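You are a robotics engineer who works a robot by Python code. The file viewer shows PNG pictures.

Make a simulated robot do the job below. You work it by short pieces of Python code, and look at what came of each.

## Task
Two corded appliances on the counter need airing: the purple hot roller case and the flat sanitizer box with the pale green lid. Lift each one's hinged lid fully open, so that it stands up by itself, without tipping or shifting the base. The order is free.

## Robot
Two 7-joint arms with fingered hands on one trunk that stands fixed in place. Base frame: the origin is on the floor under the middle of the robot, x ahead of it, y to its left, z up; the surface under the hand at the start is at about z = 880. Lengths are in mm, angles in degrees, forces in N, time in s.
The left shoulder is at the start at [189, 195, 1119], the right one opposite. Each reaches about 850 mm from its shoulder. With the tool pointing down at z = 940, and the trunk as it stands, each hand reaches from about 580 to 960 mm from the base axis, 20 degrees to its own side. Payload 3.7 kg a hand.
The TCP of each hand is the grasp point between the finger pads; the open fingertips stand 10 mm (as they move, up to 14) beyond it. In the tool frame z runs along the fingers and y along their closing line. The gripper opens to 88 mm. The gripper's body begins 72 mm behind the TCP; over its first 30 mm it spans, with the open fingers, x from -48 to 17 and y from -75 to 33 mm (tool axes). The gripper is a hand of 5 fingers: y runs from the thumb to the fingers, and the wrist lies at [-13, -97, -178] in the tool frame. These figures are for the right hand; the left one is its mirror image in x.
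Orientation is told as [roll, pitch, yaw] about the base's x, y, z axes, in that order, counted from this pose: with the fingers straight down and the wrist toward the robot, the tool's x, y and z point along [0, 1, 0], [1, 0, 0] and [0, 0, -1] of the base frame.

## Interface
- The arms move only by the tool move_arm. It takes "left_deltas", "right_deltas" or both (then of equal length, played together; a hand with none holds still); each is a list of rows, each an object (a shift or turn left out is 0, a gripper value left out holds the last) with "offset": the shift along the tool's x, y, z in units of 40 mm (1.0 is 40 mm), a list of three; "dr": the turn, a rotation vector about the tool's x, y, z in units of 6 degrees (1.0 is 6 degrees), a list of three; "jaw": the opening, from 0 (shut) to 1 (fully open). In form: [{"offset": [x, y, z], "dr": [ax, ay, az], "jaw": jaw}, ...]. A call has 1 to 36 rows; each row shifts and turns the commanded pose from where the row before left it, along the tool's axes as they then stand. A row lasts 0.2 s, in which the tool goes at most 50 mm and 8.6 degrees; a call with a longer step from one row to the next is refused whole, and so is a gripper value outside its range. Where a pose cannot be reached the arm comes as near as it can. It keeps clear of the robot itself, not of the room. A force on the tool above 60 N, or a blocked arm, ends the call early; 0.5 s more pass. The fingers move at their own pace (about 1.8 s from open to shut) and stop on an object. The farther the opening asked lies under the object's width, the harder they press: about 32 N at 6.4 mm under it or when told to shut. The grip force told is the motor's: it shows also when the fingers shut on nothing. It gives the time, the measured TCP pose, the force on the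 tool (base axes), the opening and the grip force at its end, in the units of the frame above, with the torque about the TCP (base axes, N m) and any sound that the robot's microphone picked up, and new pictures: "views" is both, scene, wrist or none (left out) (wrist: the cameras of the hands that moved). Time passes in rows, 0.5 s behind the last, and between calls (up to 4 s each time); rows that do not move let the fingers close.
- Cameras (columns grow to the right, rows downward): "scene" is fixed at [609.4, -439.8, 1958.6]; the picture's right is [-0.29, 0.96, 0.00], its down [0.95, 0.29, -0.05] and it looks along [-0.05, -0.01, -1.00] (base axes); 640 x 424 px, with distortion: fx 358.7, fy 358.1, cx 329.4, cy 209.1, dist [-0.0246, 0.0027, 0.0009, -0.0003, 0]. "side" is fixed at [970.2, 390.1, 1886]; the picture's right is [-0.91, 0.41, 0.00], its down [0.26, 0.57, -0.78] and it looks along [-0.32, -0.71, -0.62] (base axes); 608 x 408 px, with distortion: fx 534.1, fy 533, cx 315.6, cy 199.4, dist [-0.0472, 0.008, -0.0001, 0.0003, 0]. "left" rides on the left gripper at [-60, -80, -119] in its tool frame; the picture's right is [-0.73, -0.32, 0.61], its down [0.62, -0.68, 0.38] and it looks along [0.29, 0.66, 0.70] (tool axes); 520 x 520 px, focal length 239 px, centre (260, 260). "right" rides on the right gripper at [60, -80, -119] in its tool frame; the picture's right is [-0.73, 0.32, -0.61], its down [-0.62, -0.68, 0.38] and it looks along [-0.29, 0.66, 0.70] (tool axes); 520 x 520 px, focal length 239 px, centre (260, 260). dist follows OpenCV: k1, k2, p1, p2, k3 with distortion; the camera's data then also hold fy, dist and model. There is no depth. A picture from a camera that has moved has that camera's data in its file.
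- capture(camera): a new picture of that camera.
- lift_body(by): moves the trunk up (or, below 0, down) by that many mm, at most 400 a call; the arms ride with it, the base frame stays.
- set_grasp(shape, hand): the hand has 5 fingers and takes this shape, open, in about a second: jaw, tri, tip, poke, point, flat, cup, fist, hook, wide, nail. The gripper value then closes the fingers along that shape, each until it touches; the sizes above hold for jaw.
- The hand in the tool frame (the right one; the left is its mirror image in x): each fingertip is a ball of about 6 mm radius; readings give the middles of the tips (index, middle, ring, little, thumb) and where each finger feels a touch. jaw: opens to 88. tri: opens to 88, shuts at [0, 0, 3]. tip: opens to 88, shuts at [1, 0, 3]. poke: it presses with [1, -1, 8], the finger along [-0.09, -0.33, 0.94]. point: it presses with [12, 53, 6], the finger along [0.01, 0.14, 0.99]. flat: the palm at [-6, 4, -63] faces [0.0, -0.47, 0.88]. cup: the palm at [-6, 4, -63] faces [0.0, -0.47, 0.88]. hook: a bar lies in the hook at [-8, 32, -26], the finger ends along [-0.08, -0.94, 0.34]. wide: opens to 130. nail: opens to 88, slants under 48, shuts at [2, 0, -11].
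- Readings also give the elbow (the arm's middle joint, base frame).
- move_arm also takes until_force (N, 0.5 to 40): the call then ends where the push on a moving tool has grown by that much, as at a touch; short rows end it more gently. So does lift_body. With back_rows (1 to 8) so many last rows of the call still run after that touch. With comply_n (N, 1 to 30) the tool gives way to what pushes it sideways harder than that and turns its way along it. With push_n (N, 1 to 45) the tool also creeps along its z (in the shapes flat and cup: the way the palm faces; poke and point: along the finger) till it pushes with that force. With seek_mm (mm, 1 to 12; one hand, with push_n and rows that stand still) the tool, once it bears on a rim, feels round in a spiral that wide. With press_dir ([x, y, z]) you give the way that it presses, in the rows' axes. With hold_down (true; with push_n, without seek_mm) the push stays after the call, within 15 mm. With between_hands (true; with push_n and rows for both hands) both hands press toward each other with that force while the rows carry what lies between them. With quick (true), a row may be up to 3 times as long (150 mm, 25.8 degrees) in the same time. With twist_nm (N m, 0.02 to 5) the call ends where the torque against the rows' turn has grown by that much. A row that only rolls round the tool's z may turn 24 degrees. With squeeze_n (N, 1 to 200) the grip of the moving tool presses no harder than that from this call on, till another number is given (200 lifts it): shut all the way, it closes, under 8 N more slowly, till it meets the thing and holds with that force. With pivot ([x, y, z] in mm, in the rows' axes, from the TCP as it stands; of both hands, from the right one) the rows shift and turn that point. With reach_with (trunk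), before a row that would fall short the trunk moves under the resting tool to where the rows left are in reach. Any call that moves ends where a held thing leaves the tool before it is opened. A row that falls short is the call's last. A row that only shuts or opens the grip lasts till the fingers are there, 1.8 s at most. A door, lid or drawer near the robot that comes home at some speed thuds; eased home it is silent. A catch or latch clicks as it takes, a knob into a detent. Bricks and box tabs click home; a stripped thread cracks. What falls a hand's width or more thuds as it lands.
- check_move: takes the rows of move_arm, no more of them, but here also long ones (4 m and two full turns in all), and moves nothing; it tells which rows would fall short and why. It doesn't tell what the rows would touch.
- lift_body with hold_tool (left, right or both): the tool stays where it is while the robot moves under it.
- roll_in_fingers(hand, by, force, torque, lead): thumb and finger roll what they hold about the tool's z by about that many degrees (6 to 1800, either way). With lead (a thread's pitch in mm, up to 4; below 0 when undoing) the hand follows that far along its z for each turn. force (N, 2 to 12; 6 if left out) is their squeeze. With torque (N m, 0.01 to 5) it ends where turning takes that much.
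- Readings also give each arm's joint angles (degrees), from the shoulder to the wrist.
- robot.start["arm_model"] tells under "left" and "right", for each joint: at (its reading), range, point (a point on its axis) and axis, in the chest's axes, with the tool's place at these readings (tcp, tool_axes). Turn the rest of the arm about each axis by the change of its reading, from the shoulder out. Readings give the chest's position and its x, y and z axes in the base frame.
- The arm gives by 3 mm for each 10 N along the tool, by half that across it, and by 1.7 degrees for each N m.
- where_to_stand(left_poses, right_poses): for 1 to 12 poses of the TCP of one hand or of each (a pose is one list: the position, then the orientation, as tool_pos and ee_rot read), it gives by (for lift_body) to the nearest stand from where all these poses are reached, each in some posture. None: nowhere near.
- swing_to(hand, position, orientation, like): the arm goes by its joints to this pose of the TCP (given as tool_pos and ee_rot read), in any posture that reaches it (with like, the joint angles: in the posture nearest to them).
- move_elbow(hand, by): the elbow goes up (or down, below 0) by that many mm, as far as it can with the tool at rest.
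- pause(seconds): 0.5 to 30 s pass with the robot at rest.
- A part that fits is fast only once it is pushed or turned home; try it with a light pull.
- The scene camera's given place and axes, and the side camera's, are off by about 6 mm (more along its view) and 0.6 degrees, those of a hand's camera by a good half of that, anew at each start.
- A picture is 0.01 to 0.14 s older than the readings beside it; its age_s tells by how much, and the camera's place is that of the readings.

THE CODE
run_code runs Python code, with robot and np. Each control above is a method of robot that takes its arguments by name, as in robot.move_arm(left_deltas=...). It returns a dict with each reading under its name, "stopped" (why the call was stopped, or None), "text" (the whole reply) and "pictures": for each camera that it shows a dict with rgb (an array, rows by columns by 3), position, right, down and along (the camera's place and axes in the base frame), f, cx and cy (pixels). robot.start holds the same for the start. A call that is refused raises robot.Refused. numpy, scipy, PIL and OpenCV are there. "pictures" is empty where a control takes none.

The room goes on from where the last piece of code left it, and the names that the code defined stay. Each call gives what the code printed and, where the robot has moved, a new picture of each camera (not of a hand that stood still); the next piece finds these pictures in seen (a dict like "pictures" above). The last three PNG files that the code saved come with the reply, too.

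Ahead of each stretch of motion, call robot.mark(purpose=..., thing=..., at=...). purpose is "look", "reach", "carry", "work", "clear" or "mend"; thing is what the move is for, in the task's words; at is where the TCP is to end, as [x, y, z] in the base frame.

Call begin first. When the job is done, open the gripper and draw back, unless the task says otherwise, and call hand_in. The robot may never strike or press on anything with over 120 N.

Request:
begin()

```text
The code runs in /workdir/runs/start0.
clock: 0.0
left_tool_pos: [523.3, -99.4, 1289.5]
left_ee_rot: [0.0, 0.0, 0.2]
left_force: [-0.2, -0.1, 0.1]
left_wrist_torque: [0.01, 0.0, 0.0]
left_opening: 87.7
left_grasp_force: 0.1
left_shape: jaw
left_fingertips: [[-5.4, 48.7, 2.2], [9.1, 50.2, 3.4], [22.8, 50.4, -0.7], [36.2, 48.1, -15.8], [0.0, -49.6, 0.8]]
left_joint angles: [154.0, 3.2, -64.7, 86.8, 87.3, -115.2, 82.8]
left_elbow: [451.9, 187.4, 1325.2]
right_tool_pos: [417.1, -447.2, 1180.2]
right_ee_rot: [-0.1, 0.0, 0.1]
right_force: [0.3, 0.4, 0.5]
right_wrist_torque: [-0.03, 0.01, 0.01]
right_opening: 87.9
right_grasp_force: 0.0
right_shape: jaw
right_fingertips: [[5.3, 49.1, 2.3], [-9.1, 49.4, 3.4], [-22.7, 50.0, -0.2], [-35.8, 48.5, -15.6], [0.0, -49.4, 0.7]]
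right_joint angles: [11.5, 80.0, 79.4, 118.0, 97.0, -115.2, 20.2]
right_elbow: [185.1, -527.3, 1088.3]
trunk travel left (down, up): [-143.0, 272.0]
chest position: [171.1, 0.1, 1127.9]
chest axes: [[0.8826, 0.0003, -0.4701], [-0.0004, 1.0, 0.0], [0.4701, 0.0002, 0.8826]]
at 0 s; pictures: scene, right, left, side
```

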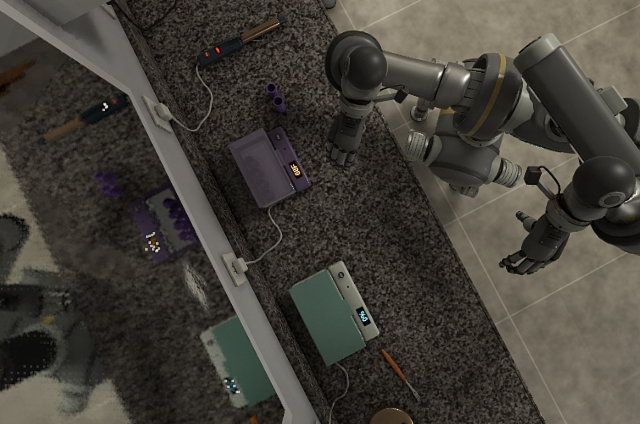

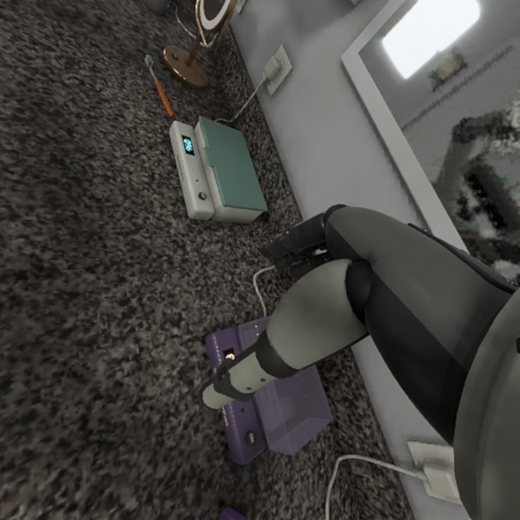

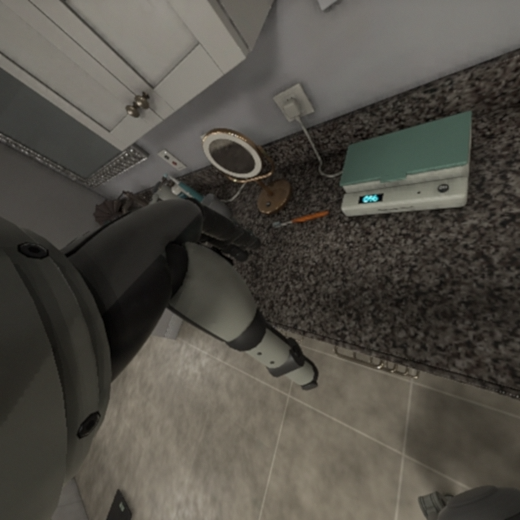

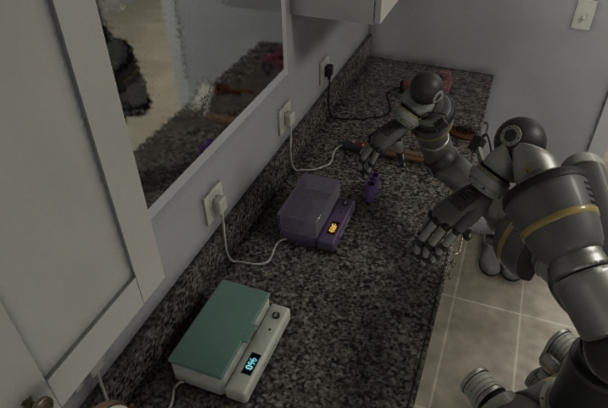

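```python
import numpy as np, cv2, json
from PIL import Image
S=robot.start
for k,v in S.items():
    if k not in('pictures','text'): print(k, v)
for c,p in S['pictures'].items():
    print(c,{k:(v if k!='rgb' else v.shape) for k,v in p.items()})
def crop(p,box,sc,name,gam=0.7):
    im=p['rgb'] if isinstance(p,dict) else p
    x0,y0,x1,y1=box
    c=im[y0:y1,x0:x1].astype(np.float32)/255
    c=(c**gam*255).astype(np.uint8)
    c=cv2.resize(c,None,fx=sc,fy=sc,interpolation=cv2.INTER_CUBIC)
    Image.fromarray(c).save(name)
P=S['pictures']
crop(P['scene'],(200,70,440,400),4,'a.png')
crop(P['side'],(150,150,400,408),4,'b.png')
crop(P['right'],(130,90,370,490),3,'c.png')
```

```text
stopped None
clock 0.0
left_tool_pos [523.3, -99.4, 1289.5]
left_ee_rot [0.0, 0.0, 0.2]
left_force [-0.2, -0.1, 0.1]
left_wrist_torque [0.01, 0.0, 0.0]
left_opening 87.7
left_grasp_force 0.1
left_shape jaw
left_fingertips [[-5.4, 48.7, 2.2], [9.1, 50.2, 3.4], [22.8, 50.4, -0.7], [36.2, 48.1, -15.8], [0.0, -49.6, 0.8]]
left_joint angles [154.0, 3.2, -64.7, 86.8, 87.3, -115.2, 82.8]
left_elbow [451.9, 187.4, 1325.2]
right_tool_pos [417.1, -447.2, 1180.2]
right_ee_rot [-0.1, 0.0, 0.1]
right_force [0.3, 0.4, 0.5]
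right_wrist_torque [-0.03, 0.01, 0.01]
right_opening 87.9
right_grasp_force 0.0
right_shape jaw
right_fingertips [[5.3, 49.1, 2.3], [-9.1, 49.4, 3.4], [-22.7, 50.0, -0.2], [-35.8, 48.5, -15.6], [0.0, -49.4, 0.7]]
right_joint angles [11.5, 80.0, 79.4, 118.0, 97.0, -115.2, 20.2]
right_elbow [185.1, -527.3, 1088.3]
trunk travel left (down, up) [-143.0, 272.0]
chest position [171.1, 0.1, 1127.9]
chest axes [[0.8826, 0.0003, -0.4701], [-0.0004, 1.0, 0.0], [0.4701, 0.0002, 0.8826]]
arm_model {'left': {'at': [153.97, 3.18, -64.69, 86.78, 87.32, -115.17, 82.82], 'range': [[-66.0, 170.0], [-23.0, 147.0], [-147.0, 147.0], [2.0, 144.0], [-164.0, 164.0], [-115.0, 115.0], [-172.0, 172.0]], 'point': [[20.0, 125.0, 0.0], [20.0, 195.0, 0.0], [63.8, 200.5, 89.6], [155.0, 186.4, 305.6], [135.6, 101.3, 359.8], [65.2, -86.3, 418.9], [115.1, -86.3, 395.6]], 'axis': [[0.0, -1.0, 0.0], [-0.8985, 0.0, 0.4389], [-0.4382, -0.0555, -0.8972], [0.8227, -0.4268, -0.3754], [0.3369, 0.8981, -0.2826], [-0.4189, -0.1259, -0.8993], [-0.9065, -0.0006, 0.4223]], 'slides': [False, False, False, False, False, False, False], 'tcp': [234.3, -98.9, 307.4], 'tool_axes': [[-0.0008, 1.0, -0.0005], [0.8828, 0.001, 0.4698], [0.4698, 0.0, -0.8828]]}, 'right': {'at': [11.47, 80.01, 79.41, 118.04, 96.98, -115.17, 20.18], 'range': [[-66.0, 170.0], [-23.0, 147.0], [-147.0, 147.0], [2.0, 144.0], [-164.0, 164.0], [-115.0, 115.0], [-172.0, 172.0]], 'point': [[20.0, -125.0, 0.0], [20.0, -195.0, 0.0], [23.4, -293.3, -17.0], [31.1, -527.9, -27.0], [29.2, -525.6, 75.7], [23.5, -460.4, 274.1], [73.4, -460.4, 250.9]], 'axis': [[0.0, -1.0, 0.0], [-0.98, 0.0, -0.1989], [0.0345, -0.9848, -0.17], [-0.9993, -0.0319, -0.0181], [-0.0272, 0.3124, 0.9495], [0.1458, -0.9385, 0.313], [0.9066, 0.0002, -0.422]], 'slides': [False, False, False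, False, False, False, False], 'tcp': [192.6, -447.7, 162.6], 'tool_axes': [[-0.0003, 1.0, -0.0002], [0.8826, 0.0004, 0.4701], [0.4701, -0.0001, -0.8826]]}}
scene {'position': array([ 609.4, -439.8, 1958.6]), 'right': array([-0.2938,  0.9559,  0.    ]), 'down': array([ 0.9547,  0.2935, -0.0493]), 'along': array([-0.0471, -0.0145, -0.9988]), 'f': 358.7, 'cx': 329.4, 'cy': 209.1, 'fy': 358.1, 'dist': array([-0.0246,  0.0027,  0.0009, -0.0003,  0.    ]), 'model': 'radial', 'age_s': 0.093, 'rgb': (424, 640, 3)}
right {'position': array([ 337.5, -387.4, 1300.1]), 'right': array([ 0.3236, -0.7266,  0.6061]), 'down': array([-0.681 , -0.6236, -0.3839]), 'along': array([ 0.6569, -0.2886, -0.6966]), 'f': 238.6, 'cx': 260.0, 'cy': 260.0, 'age_s': 0.09, 'rgb': (520, 520, 3)}
left {'position': array([ 443.4, -158.4, 1408.1]), 'right': array([-0.3234, -0.7248, -0.6084]), 'down': array([-0.6806,  0.6249, -0.3826]), 'along': array([ 0.6574,  0.2903, -0.6954]), 'f': 238.6, 'cx': 260.0, 'cy': 260.0, 'age_s': 0.086, 'rgb': (520, 520, 3)}
side {'position': array([ 970.2,  390.1, 1886. ]), 'right': array([-0.9106,  0.4134,  0.    ]), 'down': array([ 0.2582,  0.5688, -0.7809]), 'along': array([-0.3228, -0.7111, -0.6247]), 'f': 534.1, 'cx': 315.6, 'cy': 199.4, 'fy': 533.0, 'dist': array([-0.0472,  0.008 , -0.0001,  0.0003,  0.    ]), 'model': 'radial', 'age_s': 0.089, 'rgb': (408, 608, 3)}
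at 0 s; pictures: a.png, b.png, c.png
```

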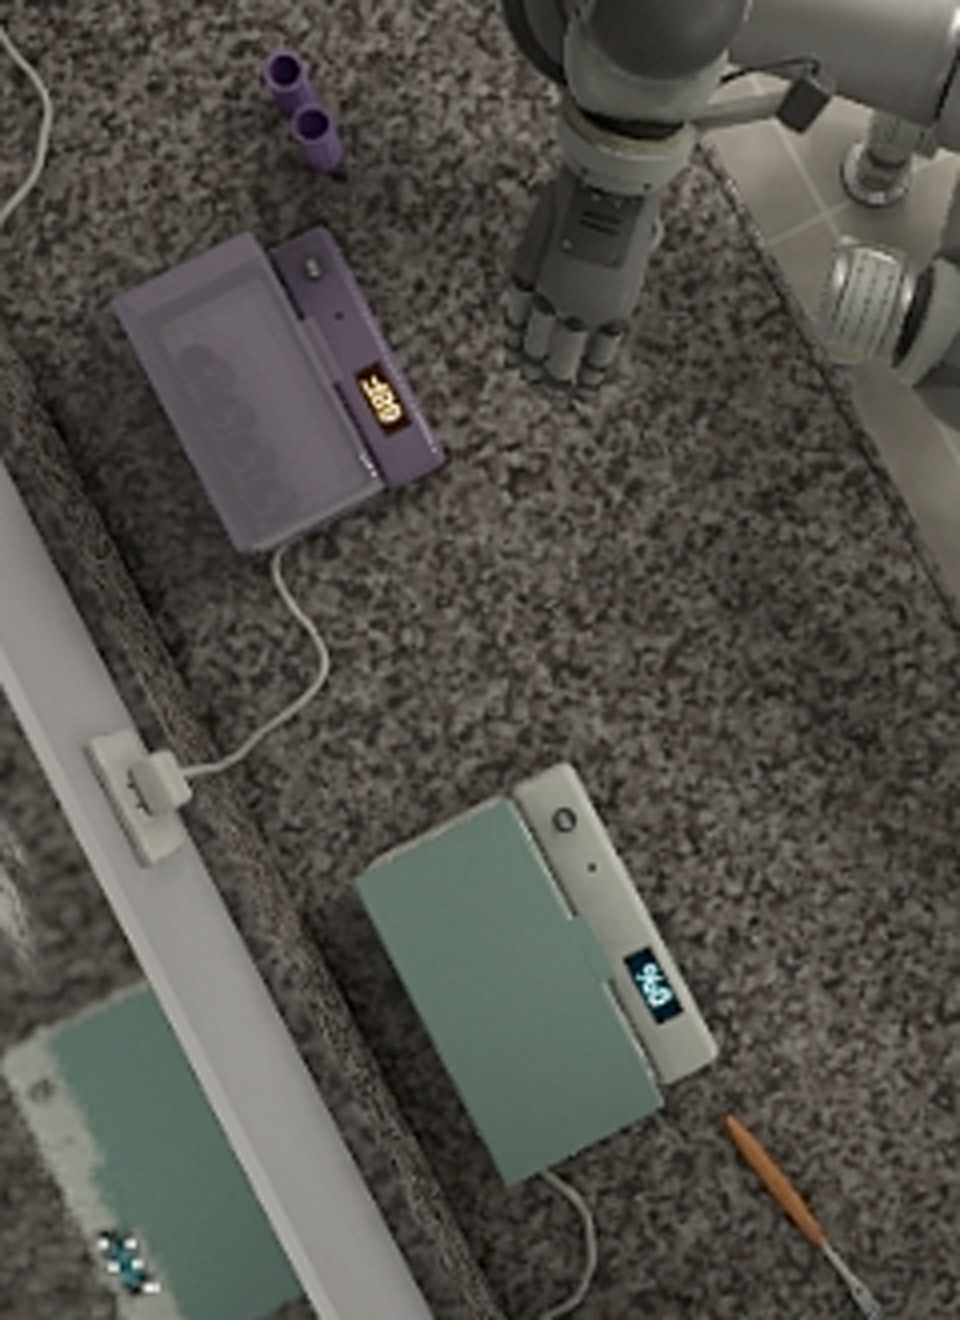

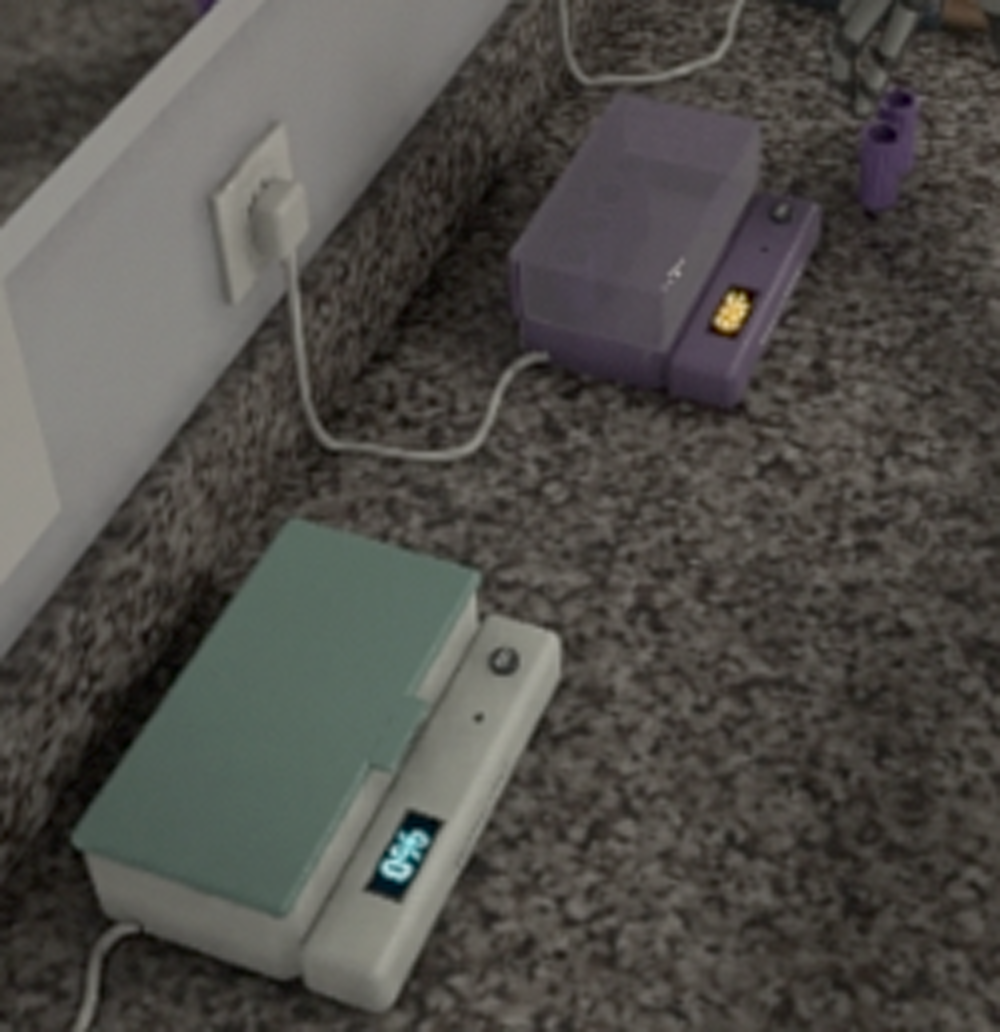

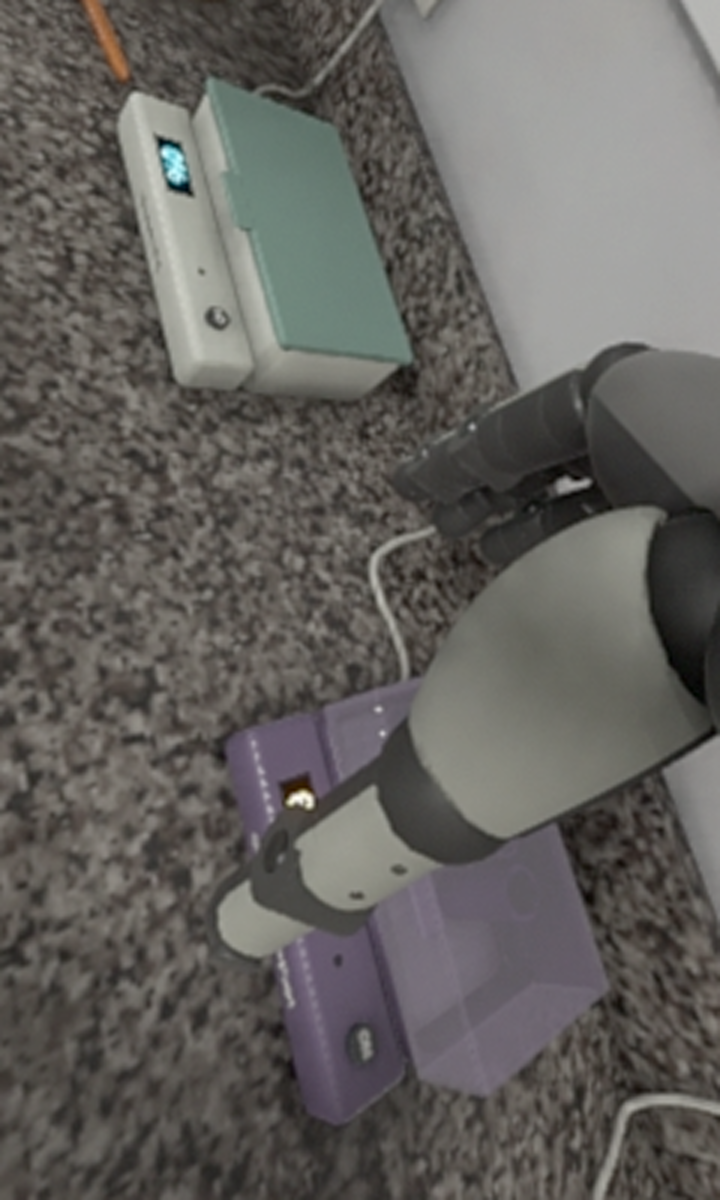

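```python
def avg(cam,n=8):
    ims=[];p=None
    for i in range(n):
        r=robot.capture(camera=cam); p=r['pictures'][cam]; ims.append(p['rgb'].astype(np.float32))
    p=dict(p); p['rgb']=np.mean(ims,0); return p
def crop(p,box,sc,name,gam=0.7,grid=10,pts=None,lines=None,gain=1.0):
    im=p['rgb'] if isinstance(p,dict) else p
    x0,y0,x1,y1=box
    c=np.clip(im[y0:y1,x0:x1].astype(np.float32)/255*gain,0,1)
    c=cv2.resize(c,None,fx=sc,fy=sc,interpolation=cv2.INTER_CUBIC)
    c=(np.clip(c,0,1)**gam*255).astype(np.uint8).copy()
    T=lambda u,v:(int(round((u-x0+0.5)*sc-0.5)),int(round((v-y0+0.5)*sc-0.5)))
    if grid:
        for u in range((x0//grid+1)*grid,x1,grid):
            a=T(u,y0)[0]; cv2.line(c,(a,0),(a,8),(255,255,0),1); cv2.putText(c,str(u),(a-12,20),0,0.38,(255,255,0),1)
        for v in range((y0//grid+1)*grid,y1,grid):
            a=T(x0,v)[1]; cv2.line(c,(0,a),(8,a),(255,255,0),1); cv2.putText(c,str(v),(10,a+4),0,0.38,(255,255,0),1)
    if pts is not None:
        for q in pts: cv2.circle(c,T(*q),3,(255,0,0),1)
    if lines is not None:
        for a,b in lines: cv2.line(c,T(*a),T(*b),(255,60,60),1,cv2.LINE_AA)
    Image.fromarray(c).save(name)
A={c:avg(c) for c in ['scene','side','left','right']}
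crop(A['scene'],(220,115,320,215),10,'a.png',gain=1.3)
crop(A['side'],(265,165,365,265),10,'b.png',gain=1.3)
crop(A['right'],(195,305,345,475),6,'c.png',gain=1.3)
```

```text
at 0 s; pictures: a.png, b.png, c.png
```

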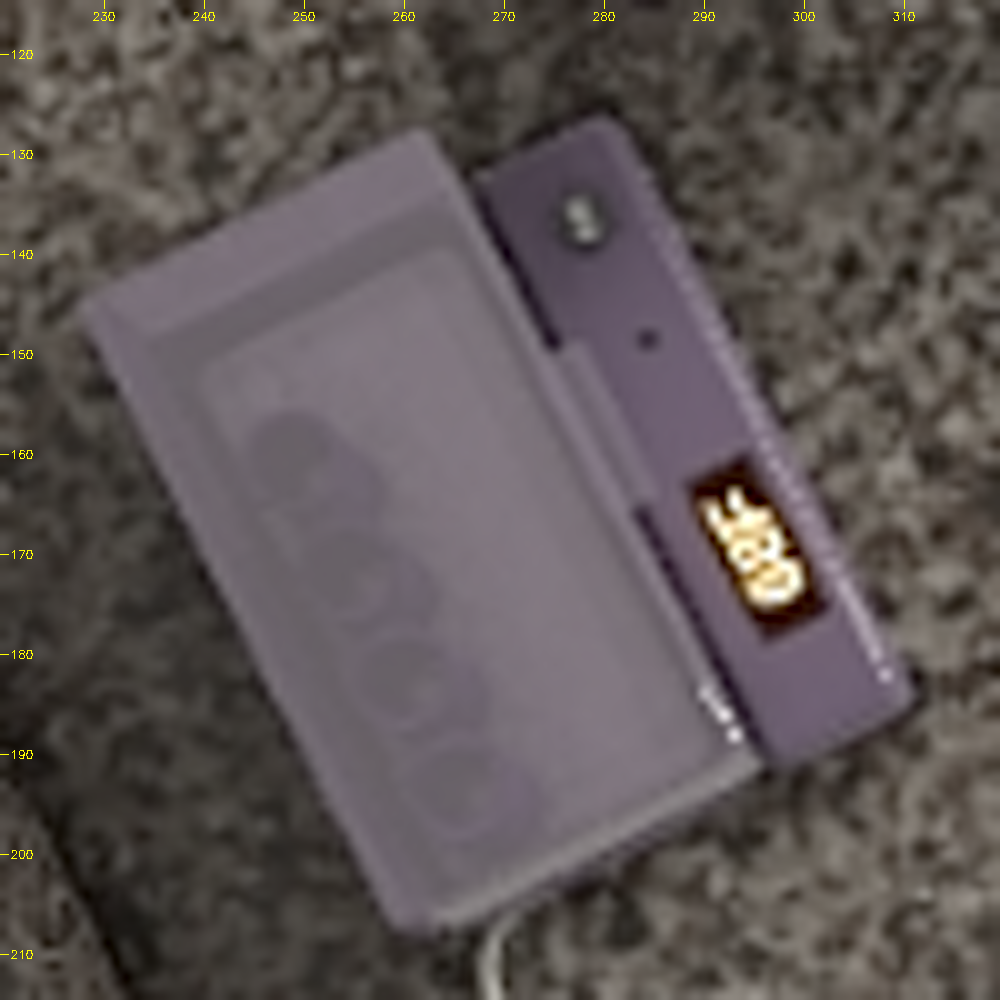

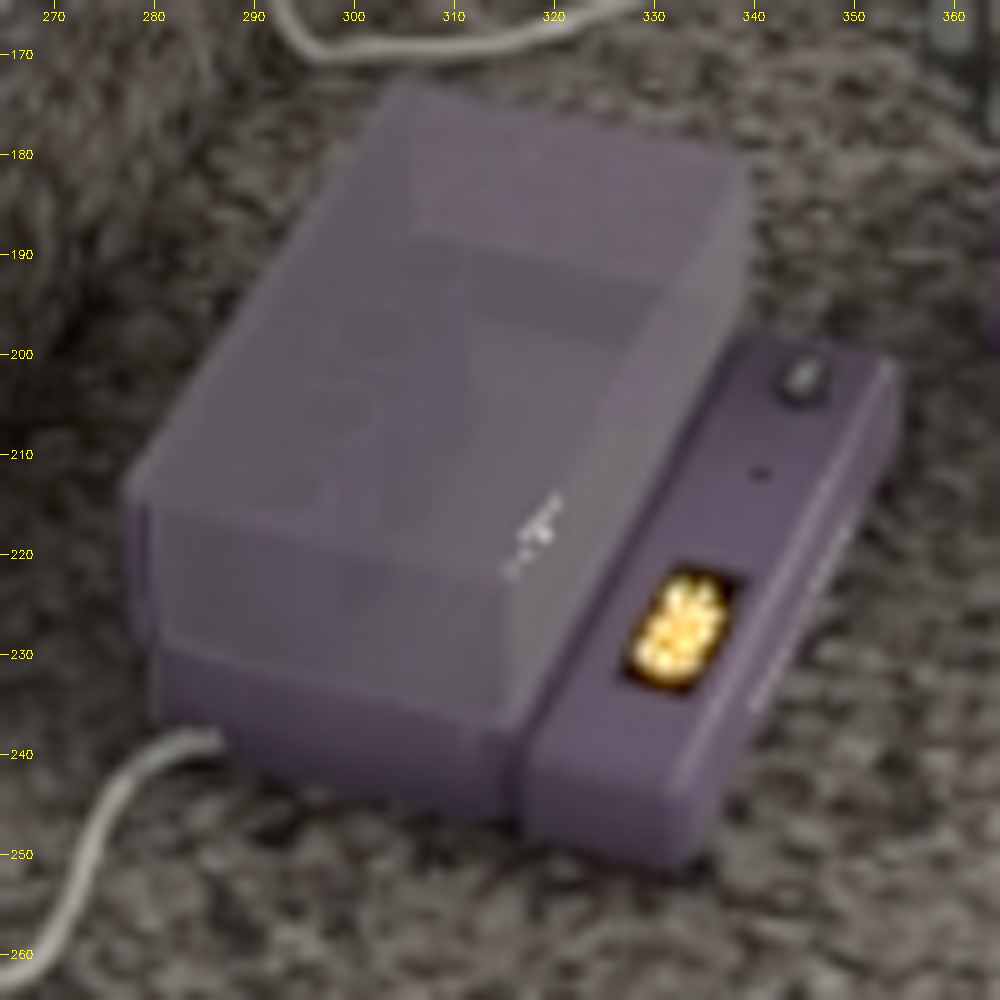

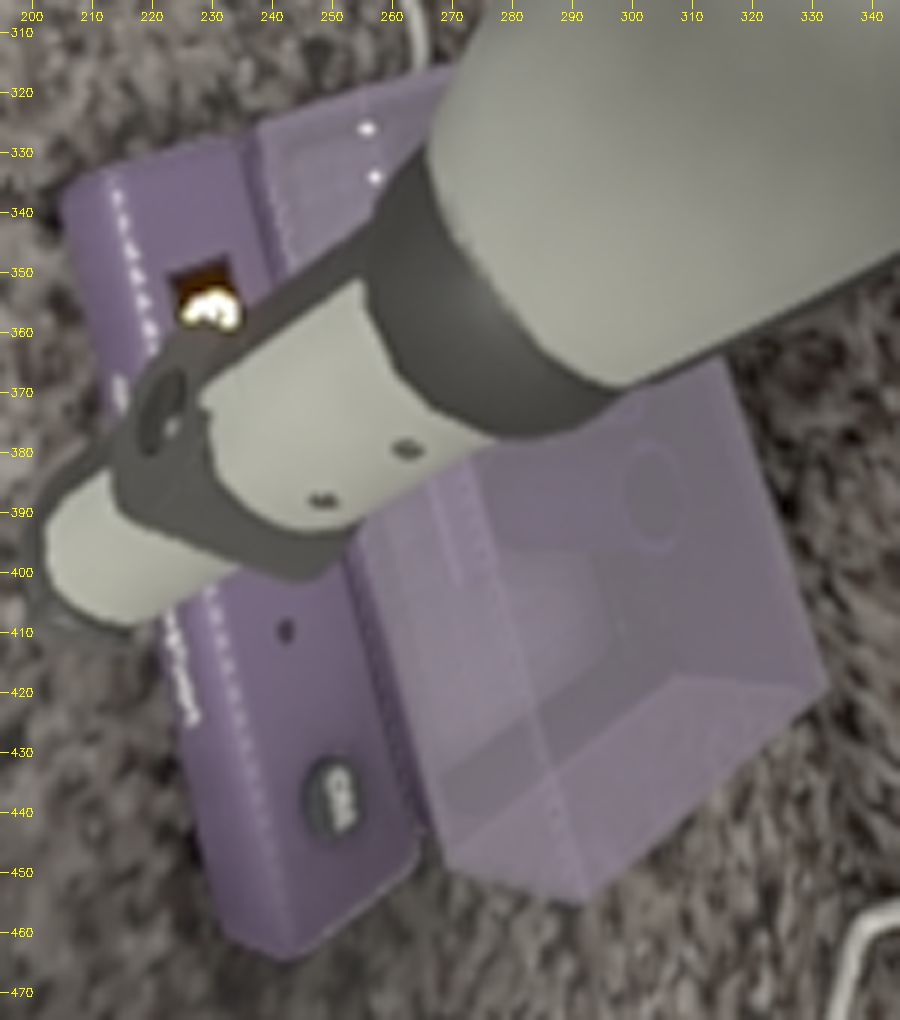

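```python
crop(A['scene'],(280,255,390,372),9,'a.png',gain=1.3)
crop(A['side'],(160,272,300,408),7,'b.png',gain=1.3)
crop(A['right'],(160,108,280,232),8,'c.png',gain=1.1)
```

```text
at 0 s; pictures: a.png, b.png, c.png
```

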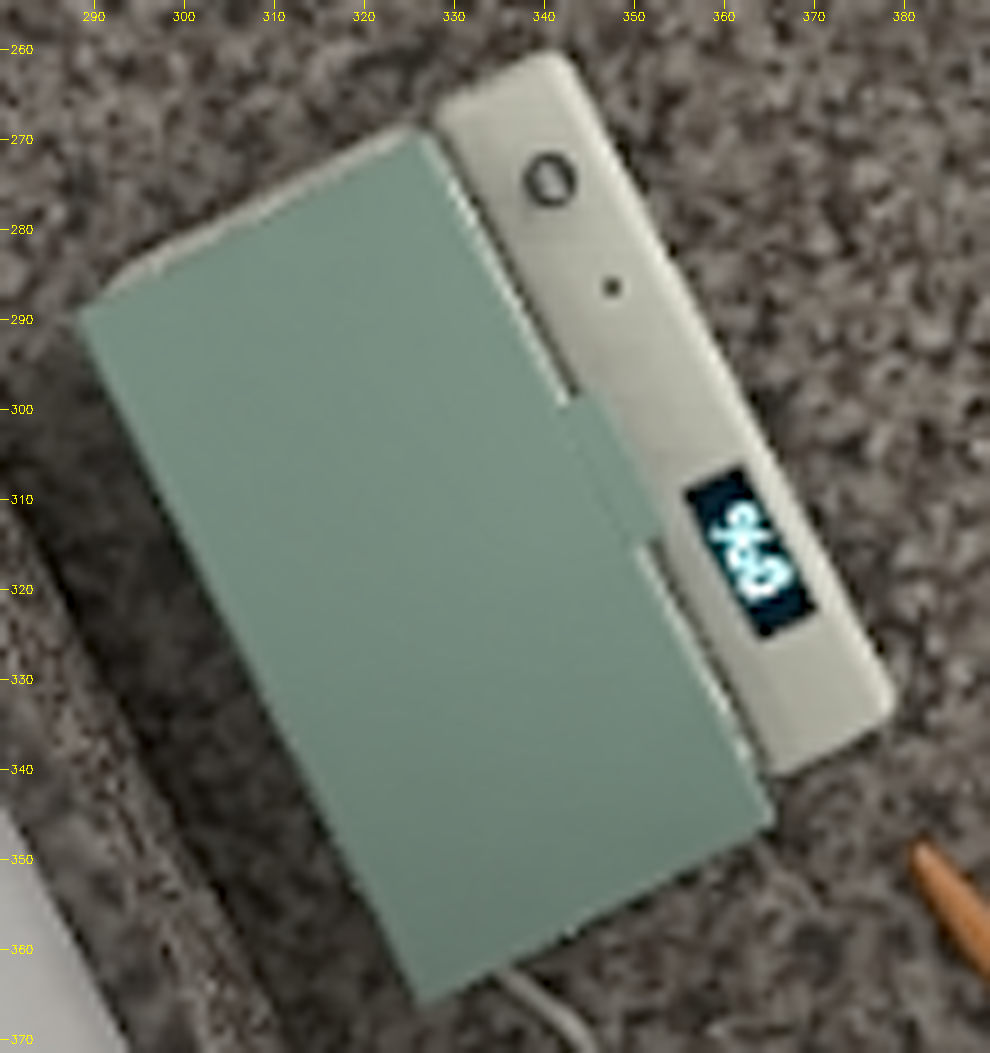

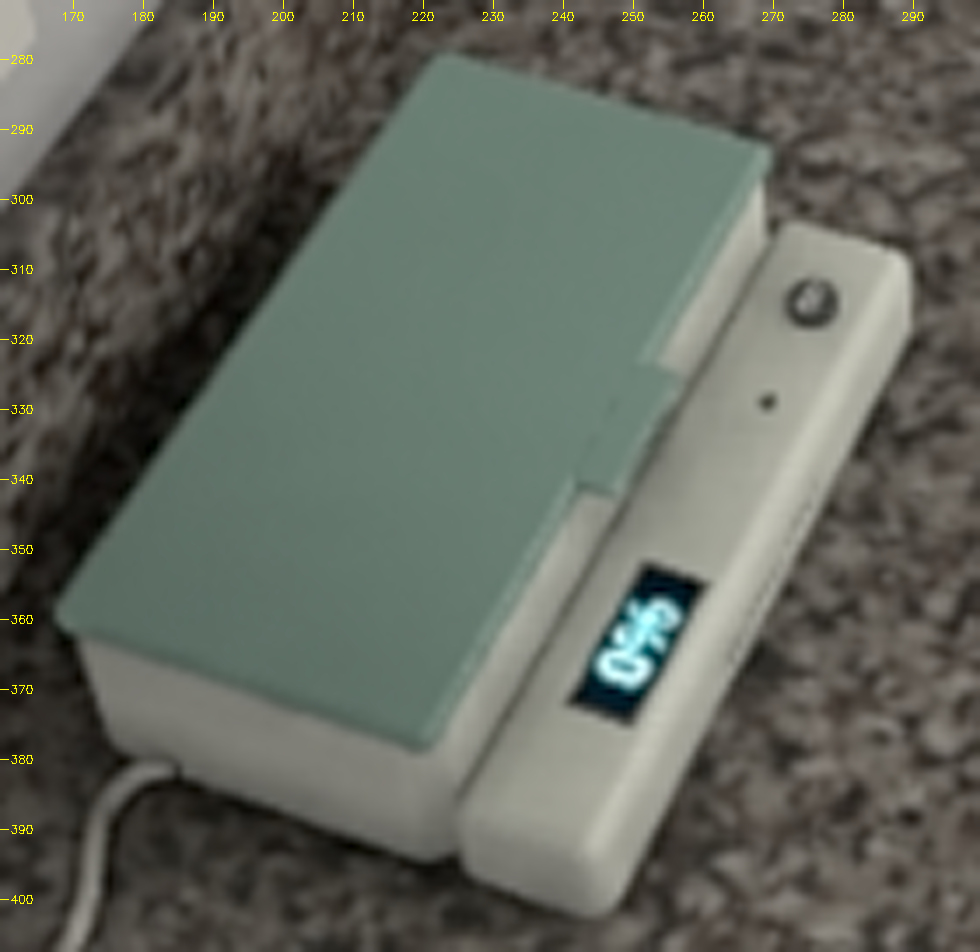

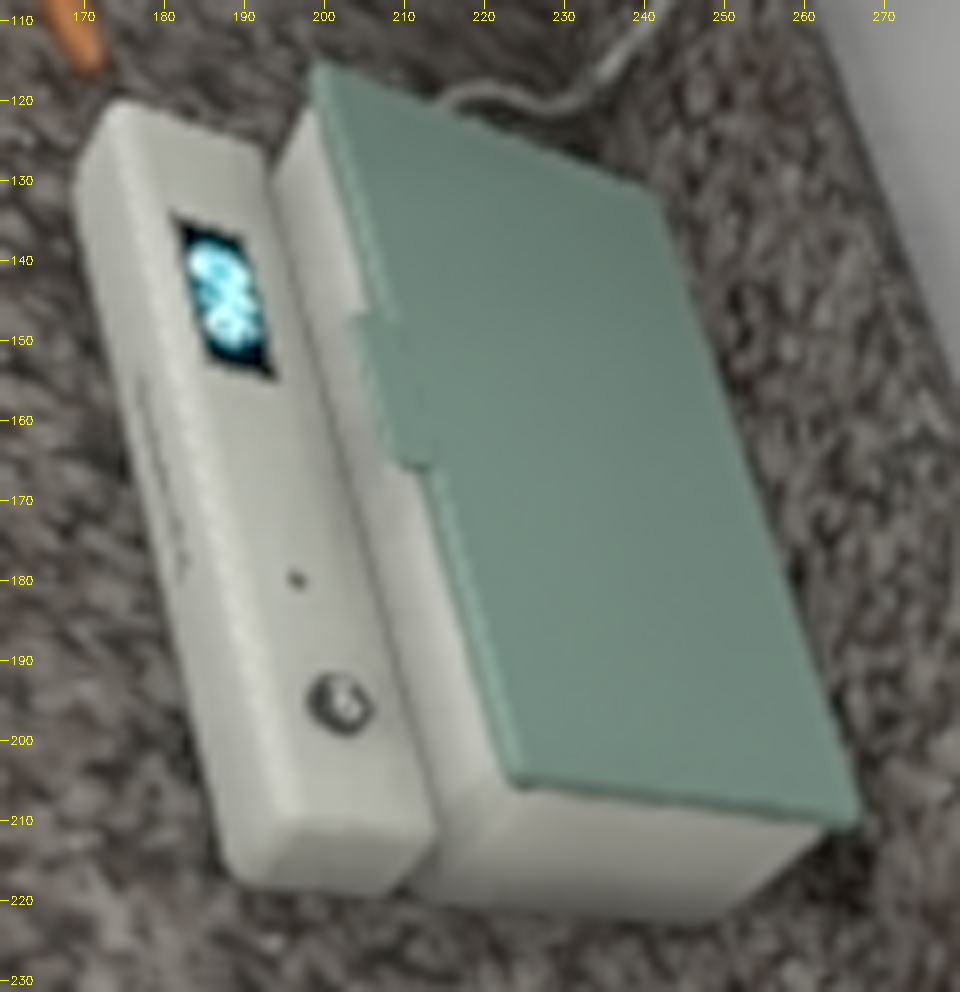

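```python
crop(A['left'],(330,100,485,225),7,'a.png',gain=1.2)
crop(A['scene'],(0,0,640,424),2,'b.png',gain=1.2,grid=50)
crop(A['side'],(0,0,608,408),2,'c.png',gain=1.2,grid=50)
```

```text
at 0 s; pictures: a.png, b.png, c.png
```

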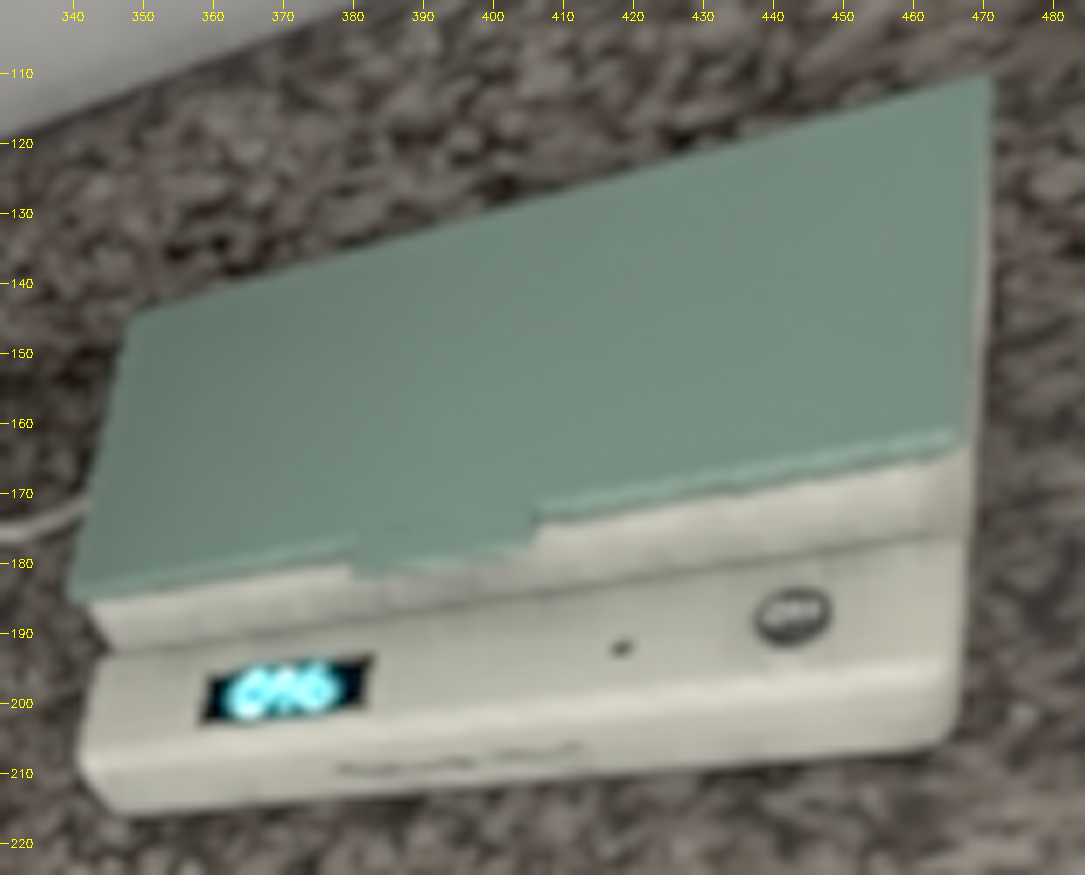

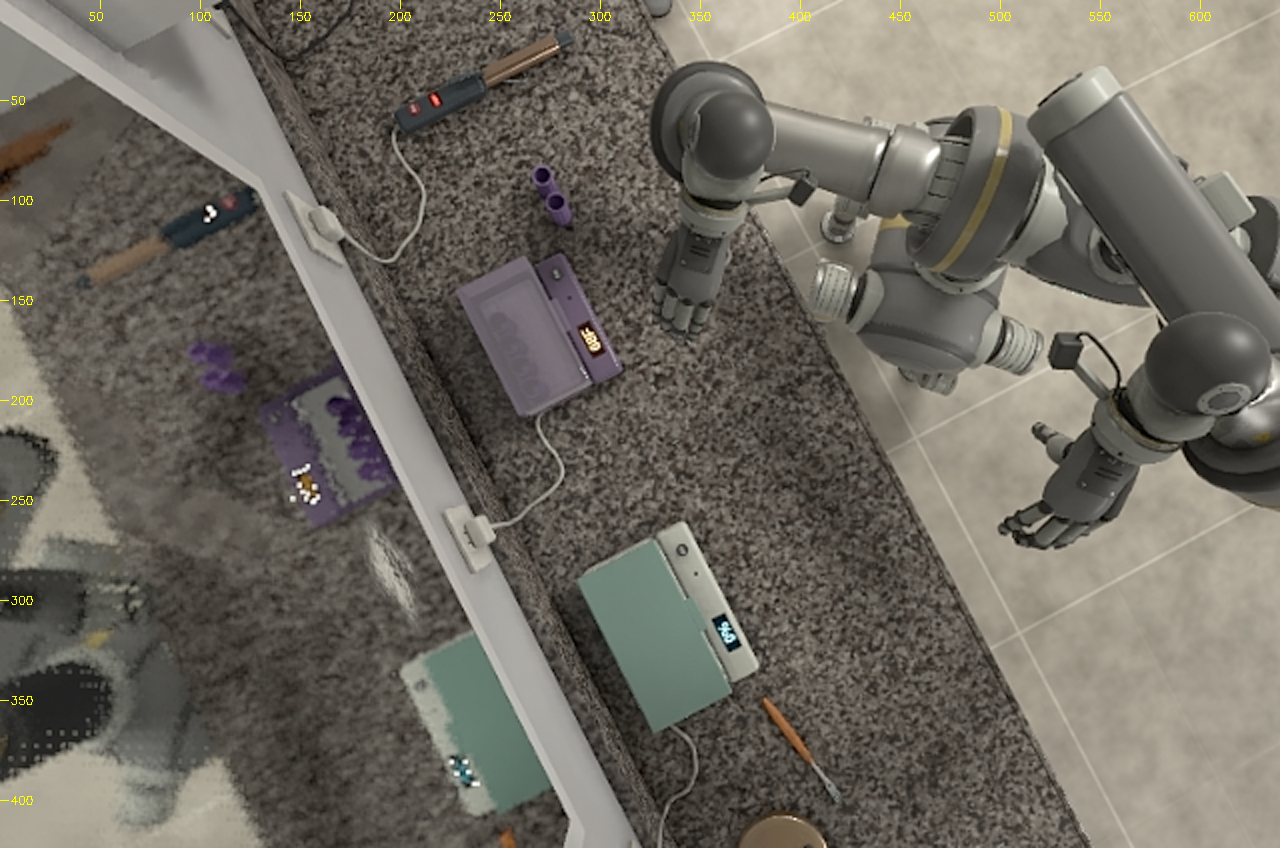

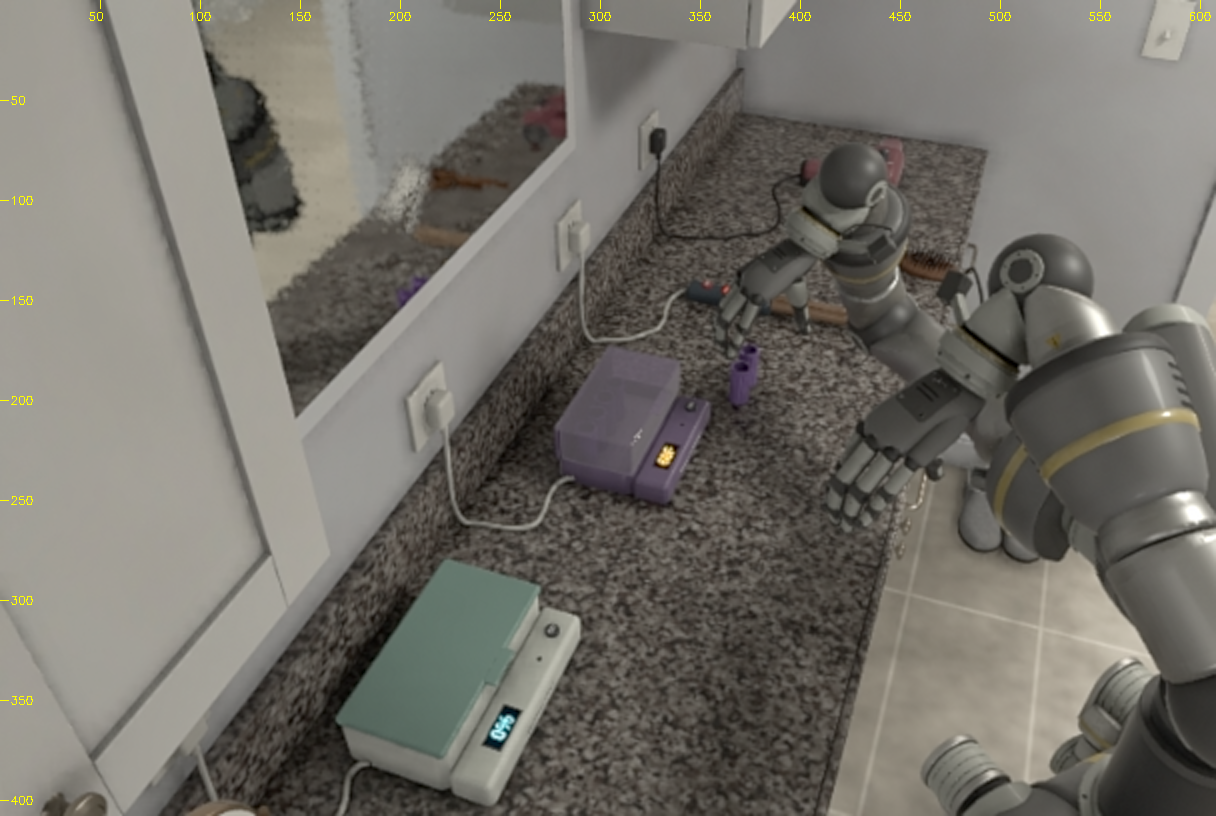

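```python
from scipy.optimize import least_squares
from scipy.spatial.transform import Rotation as Rot
np.set_printoptions(precision=1,suppress=True,linewidth=160)
def camR(p):
    M=np.array([p['right'],p['down'],p['along']],float); U,s,Vt=np.linalg.svd(M); return U@Vt
def proj(p,X,d=None):
    X=np.atleast_2d(np.array(X,float)); R=camR(p); c=np.array(p['position'],float)
    if d is not None:
        c=c+d[:3]@R; R=Rot.from_rotvec(np.radians(d[3:])).as_matrix()@R
    q=(X-c)@R.T; x=q[:,0]/q[:,2]; y=q[:,1]/q[:,2]
    if 'dist' in p:
        k1,k2,p1,p2,k3=p['dist']; r2=x*x+y*y; f=1+k1*r2+k2*r2**2+k3*r2**3
        x,y=x*f+2*p1*x*y+p2*(r2+2*x*x), y*f+p1*(r2+2*y*y)+2*p2*x*y
    return np.stack([p['f']*x+p['cx'],p.get('fy',p['f'])*y+p['cy']],1)
def onz(p,uv,z,d=None):
    r=least_squares(lambda a:(proj(p,[a[0],a[1],z],d)[0]-uv),[600,-400]); return np.array([*r.x,z])
obs={
 'g_btn':{'scene':(340.7,274.5),'side':(275.5,314.8),'right':(202.2,195.4),'left':(442.9,187.5)},
 'g_led':{'scene':(347.5,286.4),'side':(269.2,328.9),'right':(196.6,180.0),'left':(418.3,192.2)},
 'g_BR':{'scene':(287.8,289.5),'side':(222.3,278.6),'right':(267.3,209.2),'left':(471.6,109.8)},
 'g_BL':{'scene':(326.6,366.6),'side':(167.0,358.3),'right':(241.8,131.8),'left':(348.3,144.9)},
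 'g_FR':{'scene':(326,269.3),'side':(270,292.5),'right':(223.8,204.3),'left':(467.3,160.8)},
 'g_FL':{'scene':(366,345.4),'side':(220.3,377.5),'right':(199.5,114.8),'left':(339.3,183.2)},
 'g_tabR':{'scene':(345.4,298.2),'side':(257.2,325),'right':(209.3,165.2),'left':(406,176.3)},
 'g_tabL':{'scene':(353.4,313.6),'side':(247,341.8),'right':(204.2,146.8),'left':(379.7,181)},
 'g_d1':{'scene':(355.4,309.1),'side':(251.6,351.6),'right':(194.3,155.3),'left':(383.2,192.7)},
 'g_d2':{'scene':(362.1,306.0),'side':(261.2,354.7),'right':(185.8,153.0),'left':(381.8,200.7)},
 'g_d3':{'scene':(370.7,322.3),'side':(250,375.3),'right':(180.7,134.3),'left':(357.8,203.3)},
 'g_d4':{'scene':(364.1,325.8),'side':(240.6,372),'right':(189.6,136.7),'left':(359.5,196)},
 'p_btn':{'scene':(277.8,136.6),'side':(344.9,202.7),'right':(250.7,437.7)},
 'p_led':{'scene':(284.3,148.4),'side':(340.7,211.9),'right':(242.3,409.8)},
 'p_BR':{'scene':(227.3,145.3),'side':(304.6,172.2),'right':(332.8,419.8)},
 'p_BL':{'scene':(259.3,208.8),'side':(277,213.3)},
 'p_FR':{'scene':(261.8,127),'side':(339.3,180.3),'right':(291.8,455.8)},
 'p_FL':{'scene':(294.3,190.7),'side':(315.5,222.5)},
 'p_FRlow':{'side':(339,195.5),'right':(269.3,448.8)},
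 'p_FLlow':{'side':(315.7,237.3),'right':(237.5,325.7),'scene':(296,190.8)},
 'p_d3':{'scene':(303,175.3),'side':(333.8,234.3),'right':(222.6,350.2)},
 'p_d4':{'scene':(296.3,179),'side':(326.3,232.7),'right':(232.7,347.3)},
}
cams=['scene','side','right','left']
sig={'scene':(4,4,7,.4),'side':(4,4,7,.4),'right':(2.3,2.3,4,.23),'left':(2.3,2.3,4,.23)}
names=list(obs)
def res(x):
    D=x[:24].reshape(4,6); X=x[24:].reshape(-1,3); r=[]
    for i,c in enumerate(cams):
        s=sig[c]; r+=list(D[i]/np.array([s[0],s[1],s[2],s[3],s[3],s[3]]))
        idx=[j for j,n in enumerate(names) if c in obs[n]]
        r+=list(((proj(A[c],X[idx],D[i])-np.array([obs[names[j]][c] for j in idx]))/0.5).ravel())
    return np.array(r)
x0=np.r_[np.zeros(24),np.concatenate([[600,-450,930] for n in names])]
r=least_squares(res,x0); r=least_squares(res,r.x,loss='soft_l1')
D=dict(zip(cams,r.x[:24].reshape(4,6))); X=dict(zip(names,r.x[24:].reshape(-1,3)))
for c in cams: print(c,np.round(D[c],2).tolist())
for n in names: print(n,X[n],[ (c,np.round(proj(A[c],X[n],D[c])[0]-obs[n][c],1).tolist()) for c in obs[n]])
```

```text
scene [1.85, -1.6, -6.0, -0.11, -0.11, 0.27]
side [-2.28, -1.15, 6.07, -0.04, -0.2, -0.33]
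right [1.7, -0.01, 12.34, 0.05, -0.04, 0.07]
left [-0.73, 3.84, 0.51, 0.1, 0.1, -0.02]
g_btn [ 726.9 -364.6  922.6] [('scene', [-0.0, 0.0]), ('side', [0.1, -0.0]), ('right', [-0.1, 0.1]), ('left', [-0.1, -0.1])]
g_led [ 753.9 -334.9  920.2] [('scene', [0.2, 0.1]), ('side', [0.1, 0.2]), ('right', [0.1, 0.0]), ('left', [0.1, -0.1])]
g_BR [ 808.1 -495.3  951.5] [('scene', [0.0, 0.2]), ('side', [0.4, 0.0]), ('right', [-0.0, 0.7]), ('left', [-0.3, -0.3])]
g_BL [ 978.1 -328.   952.1] [('scene', [0.1, 0.1]), ('side', [0.2, 0.3]), ('right', [-0.1, 0.0]), ('left', [0.2, -0.9])]
g_FR [ 722.2 -409.4  950.5] [('scene', [0.3, 0.2]), ('side', [-0.2, -0.1]), ('right', [0.5, -0.1]), ('left', [0.2, 0.8])]
g_FL [ 891.4 -241.2  951.8] [('scene', [-0.2, 0.5]), ('side', [0.1, -0.3]), ('right', [0.1, 0.1]), ('left', [-0.2, 0.7])]
g_tabR [ 781.7 -334.9  950.8] [('scene', [-0.0, -0.4]), ('side', [-0.7, -0.4]), ('right', [-0.1, -0.1]), ('left', [-0.1, 0.4])]
g_tabL [ 816.  -300.2  951.4] [('scene', [0.2, -0.2]), ('side', [-0.3, 0.1]), ('right', [-0.1, -0.2]), ('left', [0.4, -0.0])]
g_d1 [ 809.3 -294.2  920.6] [('scene', [0.1, 0.1]), ('side', [0.2, 0.1]), ('right', [0.2, 0.1]), ('left', [0.0, -0.1])]
g_d2 [ 794.3 -279.2  920.7] [('scene', [-0.1, -0.2]), ('side', [-0.3, -0.1]), ('right', [-0.3, -0.1]), ('left', [-0.0, -0.0])]
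g_d3 [ 832.1 -241.9  919.8] [('scene', [-0.2, -0.1]), ('side', [-0.1, -0.0]), ('right', [0.0, -0.1]), ('left', [0.0, 0.2])]
g_d4 [ 847.  -256.8  920.4] [('scene', [-0.0, -0.1]), ('side', [0.1, 0.0]), ('right', [-0.0, 0.1]), ('left', [-0.2, -0.1])]
p_btn [ 396.8 -661.5  920.1] [('scene', [-0.0, 0.1]), ('side', [0.2, 0.1]), ('right', [0.1, 0.0])]
p_led [ 424.5 -632.7  917. ] [('scene', [0.0, 0.3]), ('side', [0.3, 0.2]), ('right', [0.2, 0.1])]
p_BR [ 470.8 -778.5  973.5] [('scene', [-0.1, -0.7]), ('side', [0.0, 0.3]), ('right', [0.1, -0.2])]
p_BL [ 614.6 -635.7  977.8] [('scene', [0.2, -0.3]), ('side', [-0.4, -0.0])]
p_FR [ 394.7 -702.2  972. ] [('scene', [-0.2, 0.1]), ('side', [0.5, 0.1]), ('right', [0.1, -0.0])]
p_FL [ 538.2 -558.8  978.4] [('scene', [0.2, -0.2]), ('side', [-0.3, 0.0])]
p_FRlow [ 395.9 -703.2  918.2] [('side', [-0.2, -0.4]), ('right', [-0.2, -0.0])]
p_FLlow [ 534.8 -561.3  923. ] [('side', [0.3, 0.0]), ('right', [0.0, 0.0]), ('scene', [-0.2, 0.2])]
p_d3 [ 484.7 -556.   919.6] [('scene', [-0.2, 0.2]), ('side', [0.1, -0.2]), ('right', [-0.1, 0.0])]
p_d4 [ 499.6 -572.1  917.3] [('scene', [-0.1, -0.2]), ('side', [-0.1, -0.0]), ('right', [-0.1, -0.1])]
at 0 s; pictures: none, as the robot has not moved
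```

```python
A={c:avg(c,24) for c in ['scene','side','left','right']}
def crop2(p,box,sc,name,lo,hi,sat=2.0,**k):
    im=p['rgb'].astype(np.float32); g=im.mean(2,keepdims=True); im=g+(im-g)*sat
    im=np.clip((im-lo)/(hi-lo),0,1)*255
    crop(im,box,sc,name,gam=1,**k)
crop2(A['side'],(270,165,360,255),11,'a.png',20,85)
crop2(A['right'],(235,355,340,465),9,'b.png',50,120)
crop2(A['scene'],(120,170,220,275),9,'c.png',10,120,sat=1.3)
```

```text
at 0 s; pictures: a.png, b.png, c.png
```

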